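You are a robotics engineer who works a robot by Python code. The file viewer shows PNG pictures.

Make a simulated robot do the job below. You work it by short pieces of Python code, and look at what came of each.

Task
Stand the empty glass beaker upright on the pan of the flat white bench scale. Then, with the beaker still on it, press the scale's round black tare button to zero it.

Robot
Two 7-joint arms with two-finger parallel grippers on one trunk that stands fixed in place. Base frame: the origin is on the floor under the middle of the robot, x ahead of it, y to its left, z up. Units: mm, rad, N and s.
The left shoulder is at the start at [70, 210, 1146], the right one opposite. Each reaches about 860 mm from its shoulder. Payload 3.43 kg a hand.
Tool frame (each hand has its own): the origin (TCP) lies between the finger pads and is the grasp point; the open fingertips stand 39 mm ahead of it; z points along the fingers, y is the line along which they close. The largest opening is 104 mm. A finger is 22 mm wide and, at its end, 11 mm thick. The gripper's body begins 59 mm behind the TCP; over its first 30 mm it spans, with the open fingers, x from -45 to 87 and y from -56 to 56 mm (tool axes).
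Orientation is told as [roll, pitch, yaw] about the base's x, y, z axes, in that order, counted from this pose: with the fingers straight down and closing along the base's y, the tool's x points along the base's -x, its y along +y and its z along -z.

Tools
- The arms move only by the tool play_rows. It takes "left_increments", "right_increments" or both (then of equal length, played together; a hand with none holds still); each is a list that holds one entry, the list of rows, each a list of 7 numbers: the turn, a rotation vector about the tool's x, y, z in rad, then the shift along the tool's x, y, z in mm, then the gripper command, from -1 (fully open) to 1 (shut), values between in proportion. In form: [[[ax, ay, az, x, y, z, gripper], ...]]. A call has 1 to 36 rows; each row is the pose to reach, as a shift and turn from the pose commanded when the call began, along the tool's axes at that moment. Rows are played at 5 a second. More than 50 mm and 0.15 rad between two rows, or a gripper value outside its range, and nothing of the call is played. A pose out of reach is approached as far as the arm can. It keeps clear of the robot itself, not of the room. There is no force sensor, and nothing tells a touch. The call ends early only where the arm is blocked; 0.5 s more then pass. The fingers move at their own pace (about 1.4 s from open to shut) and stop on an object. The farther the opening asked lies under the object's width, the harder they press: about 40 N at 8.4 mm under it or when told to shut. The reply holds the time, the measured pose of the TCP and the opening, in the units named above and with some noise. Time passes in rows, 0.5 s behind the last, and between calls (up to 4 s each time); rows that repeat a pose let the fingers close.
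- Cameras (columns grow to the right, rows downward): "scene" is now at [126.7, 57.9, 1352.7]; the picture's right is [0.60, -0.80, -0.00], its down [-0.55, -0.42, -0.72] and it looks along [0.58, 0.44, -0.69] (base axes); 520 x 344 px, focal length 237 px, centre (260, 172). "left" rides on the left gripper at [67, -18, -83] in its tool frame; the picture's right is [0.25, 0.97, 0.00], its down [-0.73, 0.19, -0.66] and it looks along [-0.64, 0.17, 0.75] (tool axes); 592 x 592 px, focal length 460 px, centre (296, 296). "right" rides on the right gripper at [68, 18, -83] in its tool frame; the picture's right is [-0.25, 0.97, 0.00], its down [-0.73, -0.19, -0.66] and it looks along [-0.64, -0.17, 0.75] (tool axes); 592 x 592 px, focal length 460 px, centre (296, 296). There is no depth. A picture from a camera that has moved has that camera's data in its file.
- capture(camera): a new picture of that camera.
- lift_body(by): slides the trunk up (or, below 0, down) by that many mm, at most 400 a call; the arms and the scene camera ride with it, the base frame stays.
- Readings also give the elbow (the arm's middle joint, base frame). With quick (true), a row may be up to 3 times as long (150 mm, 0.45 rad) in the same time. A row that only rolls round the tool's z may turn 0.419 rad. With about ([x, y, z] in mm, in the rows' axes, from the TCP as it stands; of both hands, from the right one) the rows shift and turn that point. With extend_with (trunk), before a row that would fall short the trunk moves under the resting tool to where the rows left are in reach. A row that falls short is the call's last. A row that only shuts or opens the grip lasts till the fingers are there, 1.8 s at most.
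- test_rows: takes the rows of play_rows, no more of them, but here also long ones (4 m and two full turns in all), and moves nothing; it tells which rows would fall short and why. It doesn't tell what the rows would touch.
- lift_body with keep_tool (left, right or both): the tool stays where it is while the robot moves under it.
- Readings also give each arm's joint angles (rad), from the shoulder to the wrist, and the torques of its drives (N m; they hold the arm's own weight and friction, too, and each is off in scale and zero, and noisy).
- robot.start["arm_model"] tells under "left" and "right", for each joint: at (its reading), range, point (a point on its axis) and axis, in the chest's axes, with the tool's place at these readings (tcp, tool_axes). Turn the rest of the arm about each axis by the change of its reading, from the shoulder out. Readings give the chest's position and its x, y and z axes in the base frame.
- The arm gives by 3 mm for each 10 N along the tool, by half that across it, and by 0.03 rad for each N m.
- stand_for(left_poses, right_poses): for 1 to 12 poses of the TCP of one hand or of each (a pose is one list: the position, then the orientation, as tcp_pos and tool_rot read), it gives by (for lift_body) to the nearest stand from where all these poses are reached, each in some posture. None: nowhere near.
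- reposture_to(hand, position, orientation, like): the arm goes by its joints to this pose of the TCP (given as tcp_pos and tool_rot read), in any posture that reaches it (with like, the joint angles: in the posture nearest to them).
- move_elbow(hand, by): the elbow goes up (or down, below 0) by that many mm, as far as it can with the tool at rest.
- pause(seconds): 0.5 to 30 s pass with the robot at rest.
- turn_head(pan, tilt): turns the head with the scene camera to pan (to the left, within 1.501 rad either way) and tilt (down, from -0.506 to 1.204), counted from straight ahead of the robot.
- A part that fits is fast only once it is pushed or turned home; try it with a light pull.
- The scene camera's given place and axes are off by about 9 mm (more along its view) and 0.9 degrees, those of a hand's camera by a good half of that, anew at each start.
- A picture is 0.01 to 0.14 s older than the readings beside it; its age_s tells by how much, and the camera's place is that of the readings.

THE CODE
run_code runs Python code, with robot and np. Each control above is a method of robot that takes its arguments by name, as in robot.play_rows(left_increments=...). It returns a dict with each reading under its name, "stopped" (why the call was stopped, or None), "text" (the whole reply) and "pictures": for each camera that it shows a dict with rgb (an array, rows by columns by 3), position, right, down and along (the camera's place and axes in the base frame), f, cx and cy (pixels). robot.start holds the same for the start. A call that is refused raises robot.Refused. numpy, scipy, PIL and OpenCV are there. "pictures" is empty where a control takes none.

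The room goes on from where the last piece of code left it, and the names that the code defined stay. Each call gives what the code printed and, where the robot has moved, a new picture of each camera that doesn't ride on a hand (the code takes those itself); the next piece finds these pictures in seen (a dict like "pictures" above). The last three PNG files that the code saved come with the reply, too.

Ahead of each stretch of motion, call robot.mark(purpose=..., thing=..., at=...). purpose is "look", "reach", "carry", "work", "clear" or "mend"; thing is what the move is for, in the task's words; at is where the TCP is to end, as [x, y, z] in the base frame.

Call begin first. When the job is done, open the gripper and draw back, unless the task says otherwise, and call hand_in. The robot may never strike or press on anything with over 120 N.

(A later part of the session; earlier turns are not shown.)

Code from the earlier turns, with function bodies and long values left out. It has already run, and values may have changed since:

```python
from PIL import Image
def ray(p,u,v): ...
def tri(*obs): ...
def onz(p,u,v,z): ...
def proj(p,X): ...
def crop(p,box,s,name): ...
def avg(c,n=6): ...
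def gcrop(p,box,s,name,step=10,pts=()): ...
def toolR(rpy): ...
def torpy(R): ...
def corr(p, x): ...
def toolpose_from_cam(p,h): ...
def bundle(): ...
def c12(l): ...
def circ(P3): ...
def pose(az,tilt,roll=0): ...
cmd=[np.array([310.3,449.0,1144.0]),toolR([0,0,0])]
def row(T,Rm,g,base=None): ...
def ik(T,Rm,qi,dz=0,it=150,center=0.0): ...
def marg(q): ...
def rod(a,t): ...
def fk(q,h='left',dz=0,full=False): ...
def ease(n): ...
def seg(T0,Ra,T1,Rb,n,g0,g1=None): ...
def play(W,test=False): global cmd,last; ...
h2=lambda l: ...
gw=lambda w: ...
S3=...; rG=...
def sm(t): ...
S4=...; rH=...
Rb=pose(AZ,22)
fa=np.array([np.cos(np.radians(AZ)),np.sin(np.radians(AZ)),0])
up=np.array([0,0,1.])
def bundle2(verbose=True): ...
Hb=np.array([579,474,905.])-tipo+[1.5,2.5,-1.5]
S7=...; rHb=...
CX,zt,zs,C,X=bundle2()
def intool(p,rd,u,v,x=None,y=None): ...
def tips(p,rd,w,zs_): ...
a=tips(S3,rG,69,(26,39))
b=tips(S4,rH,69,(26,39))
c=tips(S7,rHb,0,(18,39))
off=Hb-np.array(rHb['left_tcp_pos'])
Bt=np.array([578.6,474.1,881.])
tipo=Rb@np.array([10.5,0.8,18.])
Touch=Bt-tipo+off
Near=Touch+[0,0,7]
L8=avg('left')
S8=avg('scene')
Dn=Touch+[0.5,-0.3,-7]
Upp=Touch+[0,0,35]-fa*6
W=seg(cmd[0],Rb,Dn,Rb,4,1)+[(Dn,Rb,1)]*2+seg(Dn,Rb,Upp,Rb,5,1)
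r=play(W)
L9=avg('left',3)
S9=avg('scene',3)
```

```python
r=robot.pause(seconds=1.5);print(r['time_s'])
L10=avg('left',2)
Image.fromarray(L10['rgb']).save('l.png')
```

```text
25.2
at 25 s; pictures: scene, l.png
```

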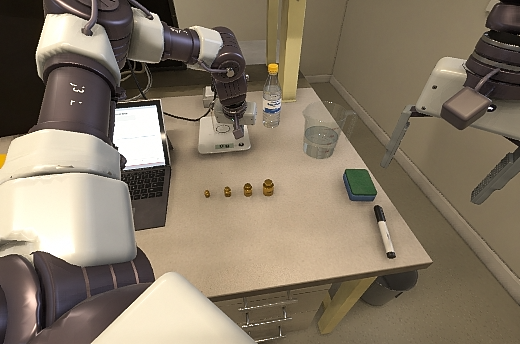

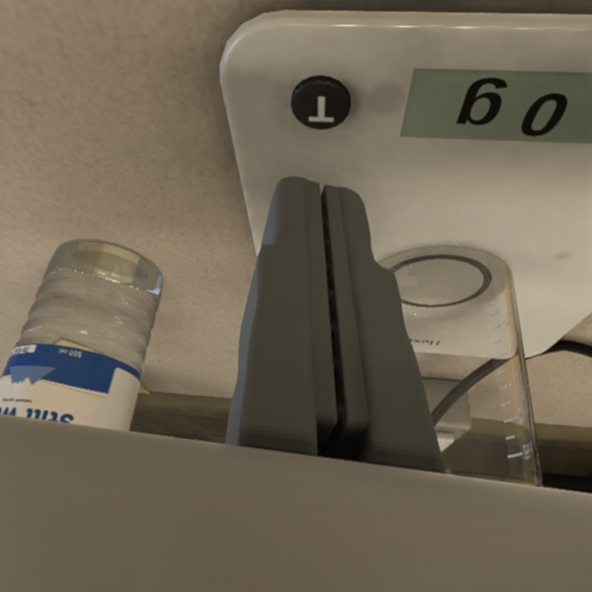

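```python
End=cmd[0]-fa*115+up*115
W=seg(cmd[0],Rb,End,Rb,9,1,1)
W=[(T,Rm,1 if i<2 else -1) for i,(T,Rm,g) in enumerate(W)]
t=robot.test_rows(left_increments=[[row(*w) for w in W]])['text'];print(t)
if 'every row is in reach' in t:
    robot.mark(purpose='clear',thing='round black tare button',at=End.round(0).tolist())
    r=play(W)
    L11=avg('left',3);S11=avg('scene',3)
    Image.fromarray(L11['rgb']).resize((1184,1184),Image.BICUBIC).save('l.png')
    Image.fromarray(S11['rgb']).resize((1560,1032),Image.LANCZOS).save('s.png')
```

```text
every row is in reach
stopped None t 27.5
cmd [ 478.7  417.3 1049.6] [ 0.    -0.384  0.524]
left_tcp_pos [477.0, 413.4, 1052.7]
left_tool_rot [0.003, -0.386, 0.519]
left_grip_width 103.0
left_joint angles [-0.466, 2.22, 0.59, 2.028, -1.248, 0.133, 2.976]
left_joint torques [11.26, 10.9, 6.31, -2.63, 0.24, -0.37, -0.1]
left_elbow [195.4, 480.4, 1339.5]
chest position [4.0, 1.9, 1146.2]
right_tcp_pos [446.5, 1.4, 1153.5]
at 28 s; pictures: scene, l.png, s.png
```

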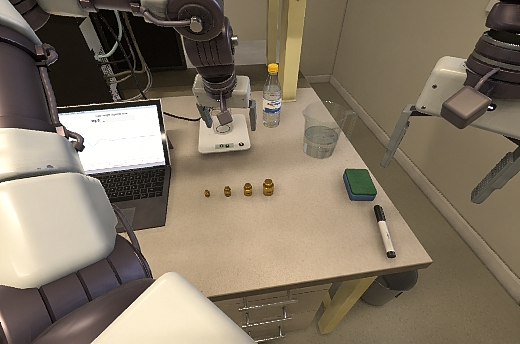

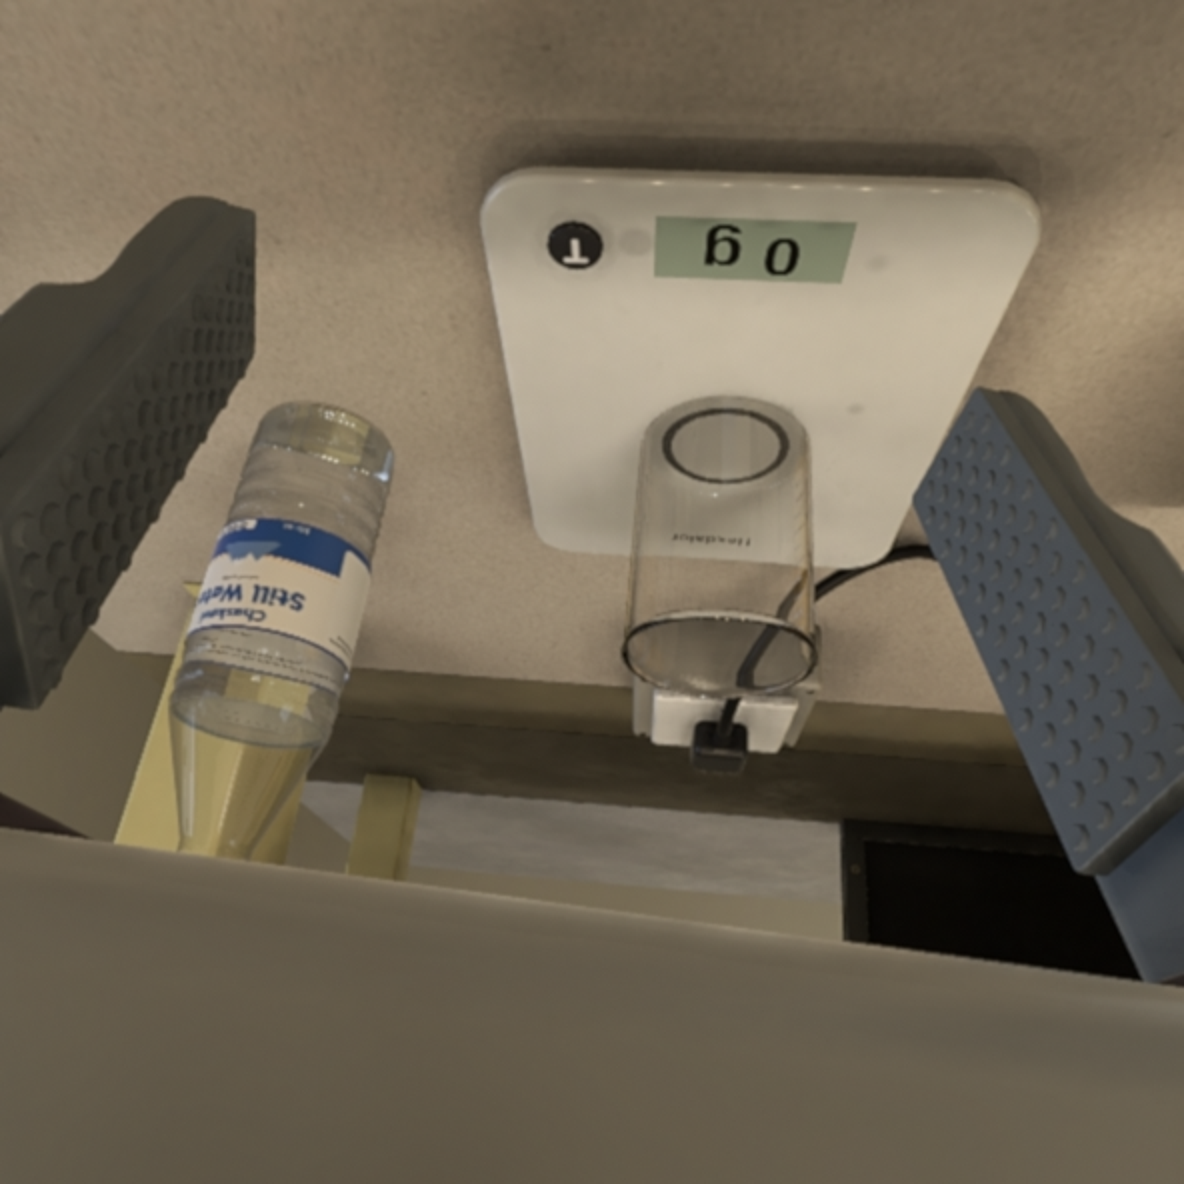

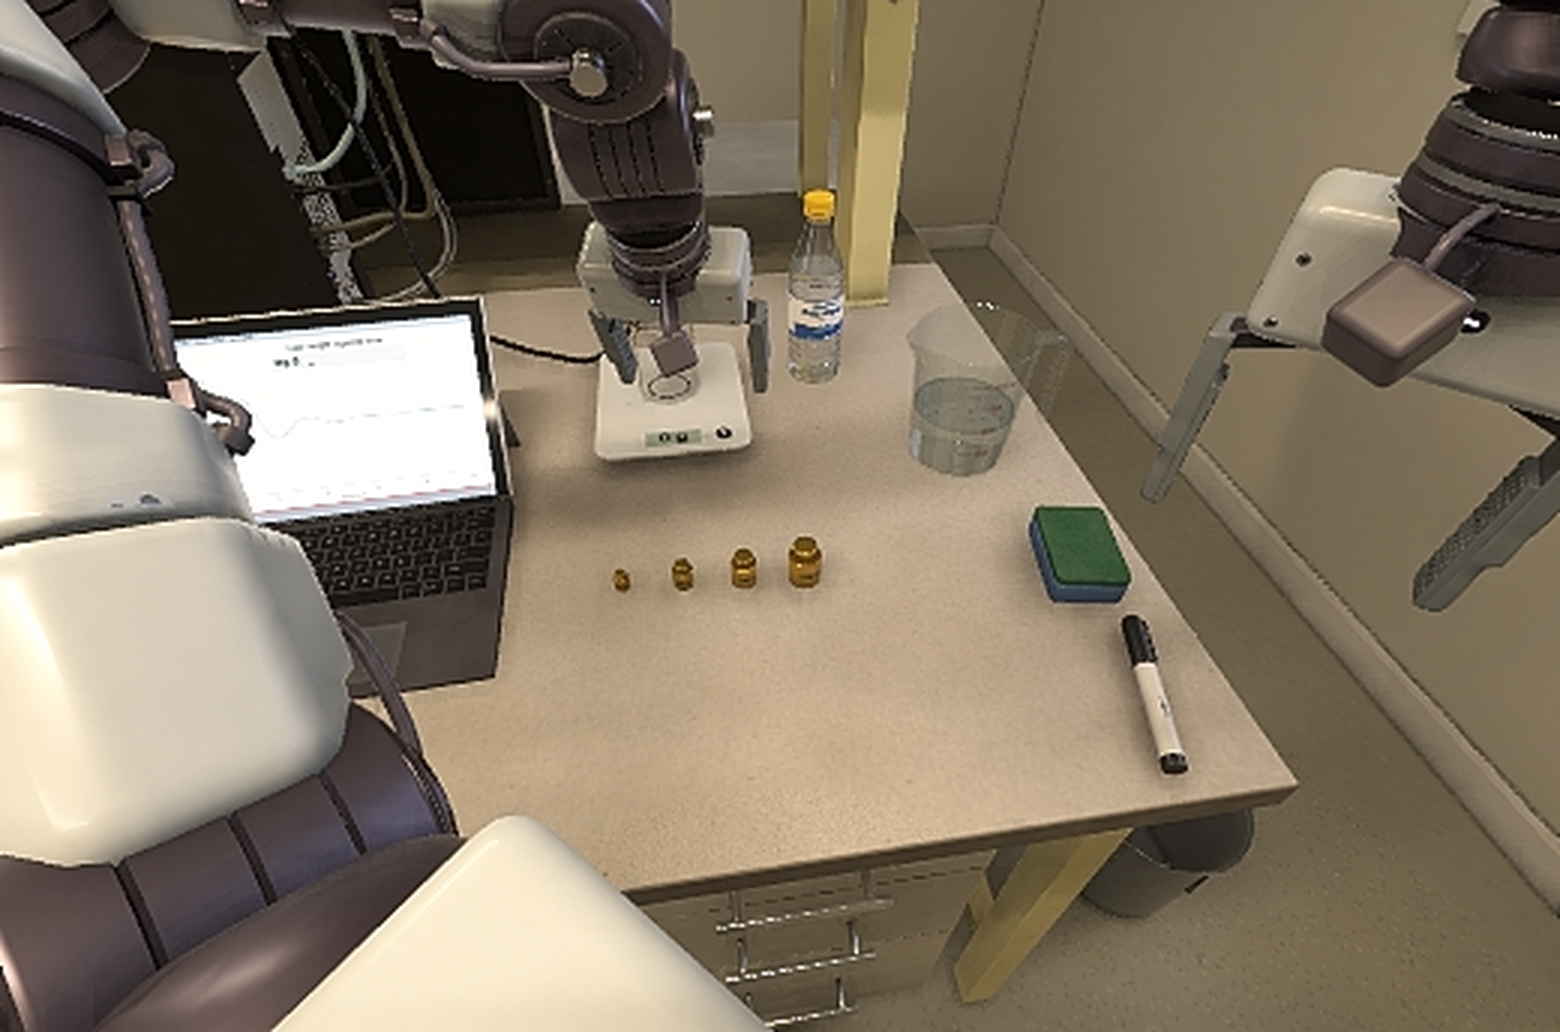

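Request:
hand_in()

```text
Handed in.
```

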